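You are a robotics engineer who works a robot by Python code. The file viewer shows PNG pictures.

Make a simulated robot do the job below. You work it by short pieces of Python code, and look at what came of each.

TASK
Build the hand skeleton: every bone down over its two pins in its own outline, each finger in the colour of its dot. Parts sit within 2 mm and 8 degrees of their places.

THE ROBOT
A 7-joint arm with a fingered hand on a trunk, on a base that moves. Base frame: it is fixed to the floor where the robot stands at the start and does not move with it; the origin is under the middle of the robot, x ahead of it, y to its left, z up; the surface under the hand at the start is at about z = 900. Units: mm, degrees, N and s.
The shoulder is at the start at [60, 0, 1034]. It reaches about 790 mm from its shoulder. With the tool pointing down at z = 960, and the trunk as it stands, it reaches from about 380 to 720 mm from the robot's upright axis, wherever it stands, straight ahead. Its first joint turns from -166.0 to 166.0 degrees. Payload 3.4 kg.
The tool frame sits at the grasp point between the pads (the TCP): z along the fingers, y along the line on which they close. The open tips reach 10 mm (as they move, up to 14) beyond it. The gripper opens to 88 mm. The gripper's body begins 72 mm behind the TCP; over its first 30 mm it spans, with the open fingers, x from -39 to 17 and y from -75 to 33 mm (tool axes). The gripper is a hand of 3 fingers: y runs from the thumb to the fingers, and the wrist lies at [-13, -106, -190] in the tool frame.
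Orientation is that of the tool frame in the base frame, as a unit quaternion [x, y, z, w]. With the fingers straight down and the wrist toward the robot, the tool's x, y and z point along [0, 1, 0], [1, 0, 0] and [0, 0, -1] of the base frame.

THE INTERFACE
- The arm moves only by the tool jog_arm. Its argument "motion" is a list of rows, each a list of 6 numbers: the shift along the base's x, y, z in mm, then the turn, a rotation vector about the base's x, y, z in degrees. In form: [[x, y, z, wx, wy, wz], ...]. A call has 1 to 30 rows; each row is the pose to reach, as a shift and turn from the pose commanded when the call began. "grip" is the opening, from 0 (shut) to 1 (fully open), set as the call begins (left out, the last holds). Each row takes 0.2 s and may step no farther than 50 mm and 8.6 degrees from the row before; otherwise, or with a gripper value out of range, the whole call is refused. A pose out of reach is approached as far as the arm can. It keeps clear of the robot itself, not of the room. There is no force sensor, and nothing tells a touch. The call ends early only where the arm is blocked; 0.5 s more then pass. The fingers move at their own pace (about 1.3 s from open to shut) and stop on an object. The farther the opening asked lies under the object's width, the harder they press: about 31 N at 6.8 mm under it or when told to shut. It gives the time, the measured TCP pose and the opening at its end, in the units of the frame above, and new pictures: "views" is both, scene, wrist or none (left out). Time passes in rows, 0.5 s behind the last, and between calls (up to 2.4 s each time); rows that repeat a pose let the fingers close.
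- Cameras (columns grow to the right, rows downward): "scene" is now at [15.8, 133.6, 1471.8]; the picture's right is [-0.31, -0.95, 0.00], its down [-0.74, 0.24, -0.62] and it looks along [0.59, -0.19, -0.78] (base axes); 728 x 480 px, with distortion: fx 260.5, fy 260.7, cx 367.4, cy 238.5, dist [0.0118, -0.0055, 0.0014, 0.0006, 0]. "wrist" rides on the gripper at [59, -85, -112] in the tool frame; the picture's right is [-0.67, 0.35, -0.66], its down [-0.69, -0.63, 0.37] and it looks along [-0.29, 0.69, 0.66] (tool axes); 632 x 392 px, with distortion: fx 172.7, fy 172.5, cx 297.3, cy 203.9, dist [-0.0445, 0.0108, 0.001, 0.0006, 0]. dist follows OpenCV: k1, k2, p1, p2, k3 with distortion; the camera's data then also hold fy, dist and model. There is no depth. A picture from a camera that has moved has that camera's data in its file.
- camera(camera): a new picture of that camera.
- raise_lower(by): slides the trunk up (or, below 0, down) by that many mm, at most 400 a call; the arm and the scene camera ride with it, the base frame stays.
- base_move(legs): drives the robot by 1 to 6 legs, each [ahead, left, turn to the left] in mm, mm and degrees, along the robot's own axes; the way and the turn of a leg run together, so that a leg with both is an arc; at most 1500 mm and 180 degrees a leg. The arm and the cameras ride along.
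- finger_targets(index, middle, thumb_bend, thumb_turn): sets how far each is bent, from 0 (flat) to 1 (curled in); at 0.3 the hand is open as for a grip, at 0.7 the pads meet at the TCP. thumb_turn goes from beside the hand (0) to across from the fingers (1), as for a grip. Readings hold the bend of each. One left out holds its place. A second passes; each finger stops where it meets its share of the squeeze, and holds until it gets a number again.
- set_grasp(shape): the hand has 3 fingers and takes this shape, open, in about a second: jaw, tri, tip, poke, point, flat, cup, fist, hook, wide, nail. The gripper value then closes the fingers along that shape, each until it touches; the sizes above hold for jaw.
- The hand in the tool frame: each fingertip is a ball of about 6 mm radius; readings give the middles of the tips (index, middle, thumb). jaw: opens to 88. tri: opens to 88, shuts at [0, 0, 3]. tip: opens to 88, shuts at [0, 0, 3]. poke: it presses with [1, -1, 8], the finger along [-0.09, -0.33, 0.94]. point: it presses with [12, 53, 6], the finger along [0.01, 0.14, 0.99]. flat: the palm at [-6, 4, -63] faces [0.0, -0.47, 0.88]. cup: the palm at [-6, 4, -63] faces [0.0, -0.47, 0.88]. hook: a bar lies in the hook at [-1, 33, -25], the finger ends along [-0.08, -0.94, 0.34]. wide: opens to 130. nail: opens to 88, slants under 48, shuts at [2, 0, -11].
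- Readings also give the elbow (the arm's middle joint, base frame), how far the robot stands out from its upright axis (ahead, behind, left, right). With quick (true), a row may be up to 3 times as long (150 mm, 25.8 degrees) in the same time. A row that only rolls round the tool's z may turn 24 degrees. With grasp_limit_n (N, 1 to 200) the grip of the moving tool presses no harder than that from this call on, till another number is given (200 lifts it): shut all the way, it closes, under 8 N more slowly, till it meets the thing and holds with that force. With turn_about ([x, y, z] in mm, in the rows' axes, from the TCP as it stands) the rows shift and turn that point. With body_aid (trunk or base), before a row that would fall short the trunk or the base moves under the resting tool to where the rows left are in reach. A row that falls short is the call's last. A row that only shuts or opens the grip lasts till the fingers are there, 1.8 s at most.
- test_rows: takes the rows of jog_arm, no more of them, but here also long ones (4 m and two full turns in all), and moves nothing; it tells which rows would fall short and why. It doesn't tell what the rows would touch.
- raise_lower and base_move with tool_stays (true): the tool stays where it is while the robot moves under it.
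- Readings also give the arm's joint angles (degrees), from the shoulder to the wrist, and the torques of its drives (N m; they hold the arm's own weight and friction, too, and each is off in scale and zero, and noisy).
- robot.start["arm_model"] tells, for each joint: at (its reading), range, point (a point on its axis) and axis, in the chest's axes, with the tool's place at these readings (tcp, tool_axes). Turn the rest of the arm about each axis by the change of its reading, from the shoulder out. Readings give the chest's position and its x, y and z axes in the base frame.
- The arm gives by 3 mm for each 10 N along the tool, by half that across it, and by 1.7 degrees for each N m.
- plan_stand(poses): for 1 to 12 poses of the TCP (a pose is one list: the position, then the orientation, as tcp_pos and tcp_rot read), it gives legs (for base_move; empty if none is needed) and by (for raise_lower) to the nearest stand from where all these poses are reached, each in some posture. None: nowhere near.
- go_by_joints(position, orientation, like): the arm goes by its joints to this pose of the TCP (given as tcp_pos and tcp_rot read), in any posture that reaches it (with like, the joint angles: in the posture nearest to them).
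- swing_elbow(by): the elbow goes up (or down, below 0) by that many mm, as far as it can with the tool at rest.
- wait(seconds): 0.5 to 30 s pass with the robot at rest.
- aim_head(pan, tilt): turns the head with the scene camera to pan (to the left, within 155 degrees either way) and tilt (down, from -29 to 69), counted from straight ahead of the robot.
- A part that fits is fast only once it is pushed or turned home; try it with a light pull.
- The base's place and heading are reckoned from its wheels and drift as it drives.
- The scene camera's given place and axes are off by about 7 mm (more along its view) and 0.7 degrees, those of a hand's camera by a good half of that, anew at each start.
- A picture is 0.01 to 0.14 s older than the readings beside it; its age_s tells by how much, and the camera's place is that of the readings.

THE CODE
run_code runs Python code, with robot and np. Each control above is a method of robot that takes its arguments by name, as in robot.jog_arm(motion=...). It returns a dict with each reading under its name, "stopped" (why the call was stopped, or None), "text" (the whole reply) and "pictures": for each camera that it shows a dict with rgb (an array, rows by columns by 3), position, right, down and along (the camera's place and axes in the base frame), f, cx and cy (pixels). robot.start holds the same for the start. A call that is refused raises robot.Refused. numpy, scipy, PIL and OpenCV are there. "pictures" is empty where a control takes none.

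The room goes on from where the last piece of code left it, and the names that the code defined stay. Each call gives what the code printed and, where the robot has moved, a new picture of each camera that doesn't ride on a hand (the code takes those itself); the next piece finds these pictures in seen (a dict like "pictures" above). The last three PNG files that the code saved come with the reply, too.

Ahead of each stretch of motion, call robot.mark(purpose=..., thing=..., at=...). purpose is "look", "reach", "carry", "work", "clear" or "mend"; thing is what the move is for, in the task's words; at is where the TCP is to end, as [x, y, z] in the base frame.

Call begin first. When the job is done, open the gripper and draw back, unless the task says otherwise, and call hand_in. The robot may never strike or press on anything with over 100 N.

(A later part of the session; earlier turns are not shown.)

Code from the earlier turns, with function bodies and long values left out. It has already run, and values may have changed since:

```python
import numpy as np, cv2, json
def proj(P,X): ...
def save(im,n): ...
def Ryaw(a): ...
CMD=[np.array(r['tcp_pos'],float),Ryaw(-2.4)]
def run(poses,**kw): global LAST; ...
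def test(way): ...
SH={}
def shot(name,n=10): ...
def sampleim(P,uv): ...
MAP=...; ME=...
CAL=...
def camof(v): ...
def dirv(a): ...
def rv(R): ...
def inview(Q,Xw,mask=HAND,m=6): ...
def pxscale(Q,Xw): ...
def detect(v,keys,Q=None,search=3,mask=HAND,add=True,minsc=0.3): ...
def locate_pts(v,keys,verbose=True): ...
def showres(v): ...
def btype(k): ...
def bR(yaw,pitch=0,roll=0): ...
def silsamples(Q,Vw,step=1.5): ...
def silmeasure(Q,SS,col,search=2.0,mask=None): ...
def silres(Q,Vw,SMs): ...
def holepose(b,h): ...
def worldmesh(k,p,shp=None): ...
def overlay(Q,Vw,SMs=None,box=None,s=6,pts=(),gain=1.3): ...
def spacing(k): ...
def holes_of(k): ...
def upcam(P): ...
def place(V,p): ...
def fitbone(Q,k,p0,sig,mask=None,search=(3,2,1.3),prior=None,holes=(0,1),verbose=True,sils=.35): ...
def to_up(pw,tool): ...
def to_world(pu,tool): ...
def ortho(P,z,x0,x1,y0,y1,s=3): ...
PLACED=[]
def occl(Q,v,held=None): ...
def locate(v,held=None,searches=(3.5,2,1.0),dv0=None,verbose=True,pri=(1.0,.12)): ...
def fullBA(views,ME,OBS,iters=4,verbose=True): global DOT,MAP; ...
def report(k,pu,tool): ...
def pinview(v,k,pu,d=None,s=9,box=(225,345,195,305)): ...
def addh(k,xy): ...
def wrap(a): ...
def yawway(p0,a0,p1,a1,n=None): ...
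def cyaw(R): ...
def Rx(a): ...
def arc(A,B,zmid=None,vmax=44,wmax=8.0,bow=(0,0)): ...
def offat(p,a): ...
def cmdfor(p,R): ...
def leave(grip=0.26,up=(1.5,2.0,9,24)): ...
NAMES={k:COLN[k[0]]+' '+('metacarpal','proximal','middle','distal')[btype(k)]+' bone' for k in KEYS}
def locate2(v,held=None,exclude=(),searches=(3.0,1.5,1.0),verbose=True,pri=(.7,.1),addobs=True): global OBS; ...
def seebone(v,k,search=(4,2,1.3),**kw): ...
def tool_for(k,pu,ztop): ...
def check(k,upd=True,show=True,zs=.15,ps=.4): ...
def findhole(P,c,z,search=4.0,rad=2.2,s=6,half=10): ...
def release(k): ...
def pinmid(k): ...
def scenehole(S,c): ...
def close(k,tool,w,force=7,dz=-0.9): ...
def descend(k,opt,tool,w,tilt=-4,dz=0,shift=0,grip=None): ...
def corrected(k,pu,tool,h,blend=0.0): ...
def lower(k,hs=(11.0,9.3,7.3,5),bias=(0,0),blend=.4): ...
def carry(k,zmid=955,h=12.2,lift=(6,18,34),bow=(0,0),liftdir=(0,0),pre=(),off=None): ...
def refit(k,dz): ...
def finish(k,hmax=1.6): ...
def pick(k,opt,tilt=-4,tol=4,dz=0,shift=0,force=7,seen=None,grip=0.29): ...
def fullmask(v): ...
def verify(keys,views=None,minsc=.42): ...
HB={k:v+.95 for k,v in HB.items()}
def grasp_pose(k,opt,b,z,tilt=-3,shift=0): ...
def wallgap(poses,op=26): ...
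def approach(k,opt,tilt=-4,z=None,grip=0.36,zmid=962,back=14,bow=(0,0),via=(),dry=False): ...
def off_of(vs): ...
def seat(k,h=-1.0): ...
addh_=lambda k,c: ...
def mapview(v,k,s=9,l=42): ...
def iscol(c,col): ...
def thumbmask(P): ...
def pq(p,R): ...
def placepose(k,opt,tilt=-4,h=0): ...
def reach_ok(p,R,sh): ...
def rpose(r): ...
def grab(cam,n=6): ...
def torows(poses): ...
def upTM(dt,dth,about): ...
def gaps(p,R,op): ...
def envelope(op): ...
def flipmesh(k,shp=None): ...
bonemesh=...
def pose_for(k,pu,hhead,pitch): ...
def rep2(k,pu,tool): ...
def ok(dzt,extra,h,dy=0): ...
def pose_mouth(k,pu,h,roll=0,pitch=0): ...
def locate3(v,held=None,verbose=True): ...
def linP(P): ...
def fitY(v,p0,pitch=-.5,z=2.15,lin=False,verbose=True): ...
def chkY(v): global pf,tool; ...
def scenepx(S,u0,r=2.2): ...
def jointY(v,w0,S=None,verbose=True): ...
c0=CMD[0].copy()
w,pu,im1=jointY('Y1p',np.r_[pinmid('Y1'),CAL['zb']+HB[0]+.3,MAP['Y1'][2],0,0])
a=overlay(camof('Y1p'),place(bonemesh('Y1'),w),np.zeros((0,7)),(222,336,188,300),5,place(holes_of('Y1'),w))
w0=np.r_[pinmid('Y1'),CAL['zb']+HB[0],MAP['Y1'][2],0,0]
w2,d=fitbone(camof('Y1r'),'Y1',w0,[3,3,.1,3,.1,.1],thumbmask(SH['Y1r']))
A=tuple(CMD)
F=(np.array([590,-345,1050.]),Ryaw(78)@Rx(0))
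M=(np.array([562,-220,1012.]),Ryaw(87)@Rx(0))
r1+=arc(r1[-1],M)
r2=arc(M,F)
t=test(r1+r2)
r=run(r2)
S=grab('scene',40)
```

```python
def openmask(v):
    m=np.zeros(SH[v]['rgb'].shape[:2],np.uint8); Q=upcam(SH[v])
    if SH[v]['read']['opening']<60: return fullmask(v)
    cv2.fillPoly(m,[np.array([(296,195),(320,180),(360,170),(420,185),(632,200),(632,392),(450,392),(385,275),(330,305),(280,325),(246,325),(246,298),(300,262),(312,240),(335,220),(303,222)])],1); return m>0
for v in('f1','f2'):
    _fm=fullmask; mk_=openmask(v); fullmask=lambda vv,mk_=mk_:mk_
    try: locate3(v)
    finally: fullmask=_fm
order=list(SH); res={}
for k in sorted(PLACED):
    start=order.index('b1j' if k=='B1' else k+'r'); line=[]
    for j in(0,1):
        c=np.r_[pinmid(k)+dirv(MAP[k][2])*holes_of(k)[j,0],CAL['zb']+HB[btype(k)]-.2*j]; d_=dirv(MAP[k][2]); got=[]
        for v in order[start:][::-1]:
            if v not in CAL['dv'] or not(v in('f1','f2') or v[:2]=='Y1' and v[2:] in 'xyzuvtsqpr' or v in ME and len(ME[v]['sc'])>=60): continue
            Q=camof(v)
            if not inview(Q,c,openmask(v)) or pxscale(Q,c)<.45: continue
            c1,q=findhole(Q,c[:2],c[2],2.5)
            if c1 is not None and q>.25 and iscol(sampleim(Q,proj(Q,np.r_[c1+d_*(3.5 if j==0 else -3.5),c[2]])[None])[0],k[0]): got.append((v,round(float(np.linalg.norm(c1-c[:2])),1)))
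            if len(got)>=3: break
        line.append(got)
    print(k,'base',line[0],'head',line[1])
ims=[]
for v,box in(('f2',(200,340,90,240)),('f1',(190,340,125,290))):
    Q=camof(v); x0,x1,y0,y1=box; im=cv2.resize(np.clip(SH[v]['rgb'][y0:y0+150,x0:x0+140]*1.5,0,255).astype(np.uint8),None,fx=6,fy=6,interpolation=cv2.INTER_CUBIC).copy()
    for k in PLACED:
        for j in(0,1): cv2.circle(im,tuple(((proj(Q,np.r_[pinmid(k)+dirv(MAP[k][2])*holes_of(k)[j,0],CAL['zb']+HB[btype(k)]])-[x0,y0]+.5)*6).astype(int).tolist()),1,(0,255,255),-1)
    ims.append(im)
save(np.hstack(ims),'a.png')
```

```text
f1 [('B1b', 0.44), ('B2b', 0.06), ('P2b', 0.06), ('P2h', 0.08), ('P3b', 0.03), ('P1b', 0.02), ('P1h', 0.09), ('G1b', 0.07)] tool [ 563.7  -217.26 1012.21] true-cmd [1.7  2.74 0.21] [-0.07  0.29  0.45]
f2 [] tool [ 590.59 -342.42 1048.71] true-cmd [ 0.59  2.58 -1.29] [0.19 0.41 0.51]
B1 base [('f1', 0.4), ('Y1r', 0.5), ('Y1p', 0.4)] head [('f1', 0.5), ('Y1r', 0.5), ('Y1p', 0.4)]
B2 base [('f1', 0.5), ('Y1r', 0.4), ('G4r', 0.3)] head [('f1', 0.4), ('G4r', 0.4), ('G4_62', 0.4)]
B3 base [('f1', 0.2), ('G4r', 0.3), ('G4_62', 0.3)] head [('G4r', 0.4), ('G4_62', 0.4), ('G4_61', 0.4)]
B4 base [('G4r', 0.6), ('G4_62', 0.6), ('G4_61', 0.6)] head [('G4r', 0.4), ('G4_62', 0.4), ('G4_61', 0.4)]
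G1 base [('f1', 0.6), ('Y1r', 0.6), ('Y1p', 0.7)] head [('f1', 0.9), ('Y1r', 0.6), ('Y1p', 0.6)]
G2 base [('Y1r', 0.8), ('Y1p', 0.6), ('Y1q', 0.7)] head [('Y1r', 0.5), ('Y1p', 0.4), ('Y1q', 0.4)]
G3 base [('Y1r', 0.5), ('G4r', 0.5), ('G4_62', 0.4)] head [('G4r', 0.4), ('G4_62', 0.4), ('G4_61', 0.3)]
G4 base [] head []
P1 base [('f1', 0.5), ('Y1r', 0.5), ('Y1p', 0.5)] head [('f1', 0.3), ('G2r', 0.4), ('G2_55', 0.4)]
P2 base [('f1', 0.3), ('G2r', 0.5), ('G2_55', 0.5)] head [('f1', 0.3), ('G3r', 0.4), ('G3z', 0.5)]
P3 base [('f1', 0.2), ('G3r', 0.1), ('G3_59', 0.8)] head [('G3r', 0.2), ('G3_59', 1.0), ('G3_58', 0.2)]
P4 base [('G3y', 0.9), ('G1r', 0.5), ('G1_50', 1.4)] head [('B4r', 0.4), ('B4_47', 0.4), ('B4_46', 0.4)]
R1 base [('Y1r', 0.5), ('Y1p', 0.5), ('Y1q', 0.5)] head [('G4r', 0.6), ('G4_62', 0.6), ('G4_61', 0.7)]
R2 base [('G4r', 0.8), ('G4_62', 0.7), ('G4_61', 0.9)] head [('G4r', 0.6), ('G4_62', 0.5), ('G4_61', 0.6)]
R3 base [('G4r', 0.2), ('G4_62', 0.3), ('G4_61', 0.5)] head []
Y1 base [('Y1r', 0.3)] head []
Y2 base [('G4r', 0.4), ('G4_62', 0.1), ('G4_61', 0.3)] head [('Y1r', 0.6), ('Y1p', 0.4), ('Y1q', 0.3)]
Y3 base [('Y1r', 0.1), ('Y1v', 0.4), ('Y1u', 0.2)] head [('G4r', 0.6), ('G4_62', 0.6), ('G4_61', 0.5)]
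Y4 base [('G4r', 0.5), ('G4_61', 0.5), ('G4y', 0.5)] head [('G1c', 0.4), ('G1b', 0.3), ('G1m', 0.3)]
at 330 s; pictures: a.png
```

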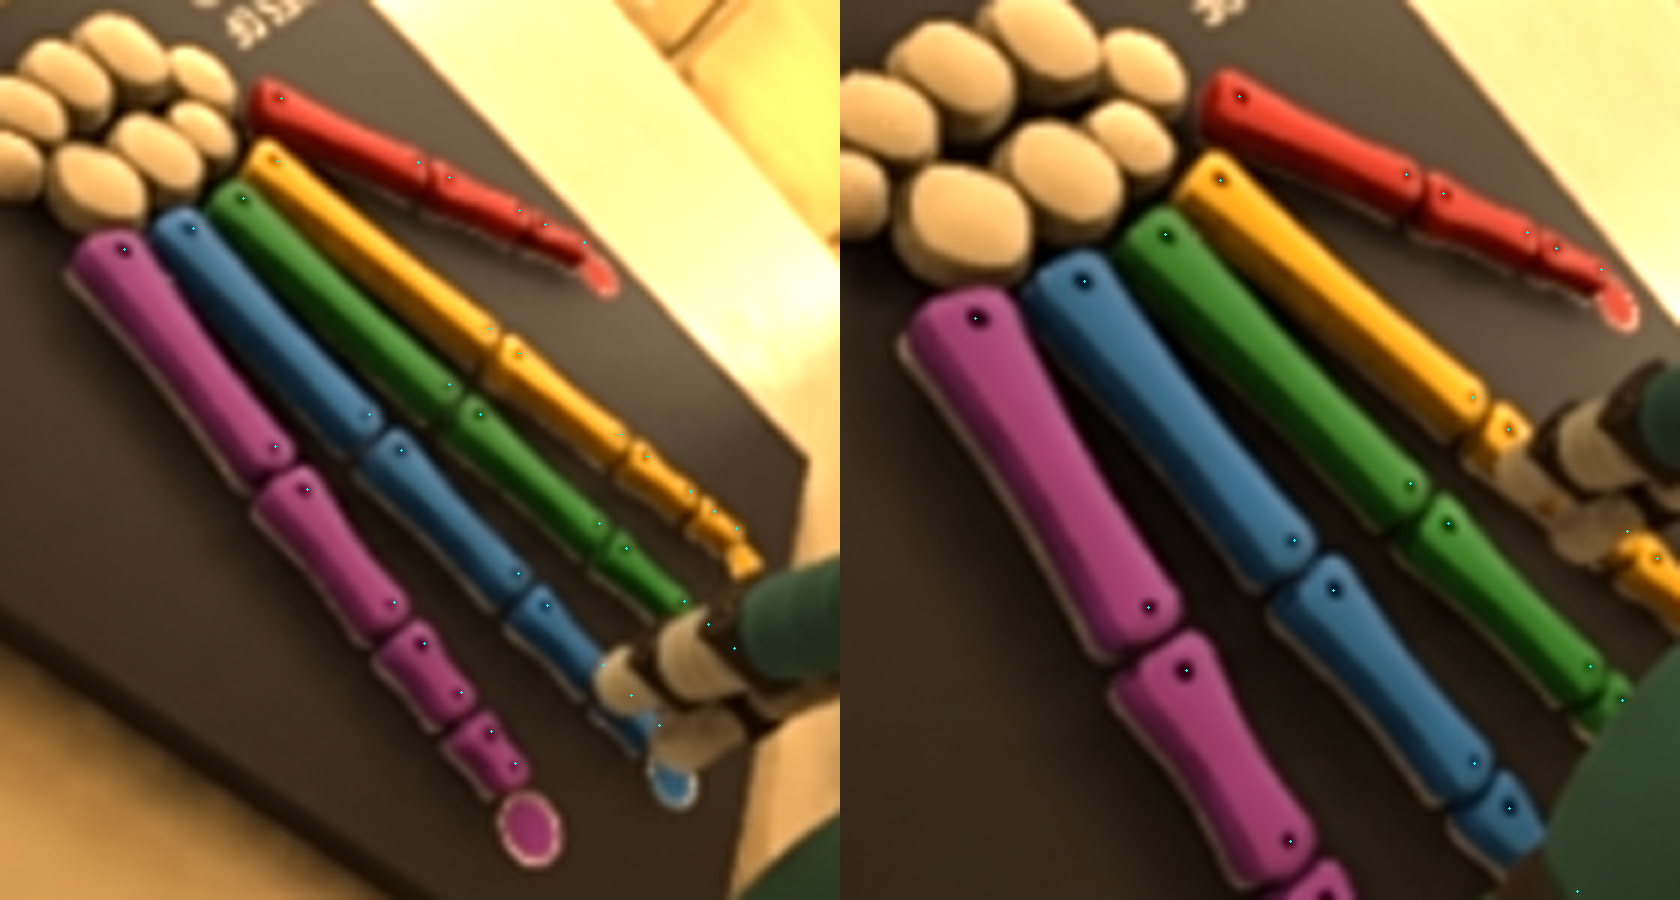

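Request:
hand_in()

```text
Handed in.
```

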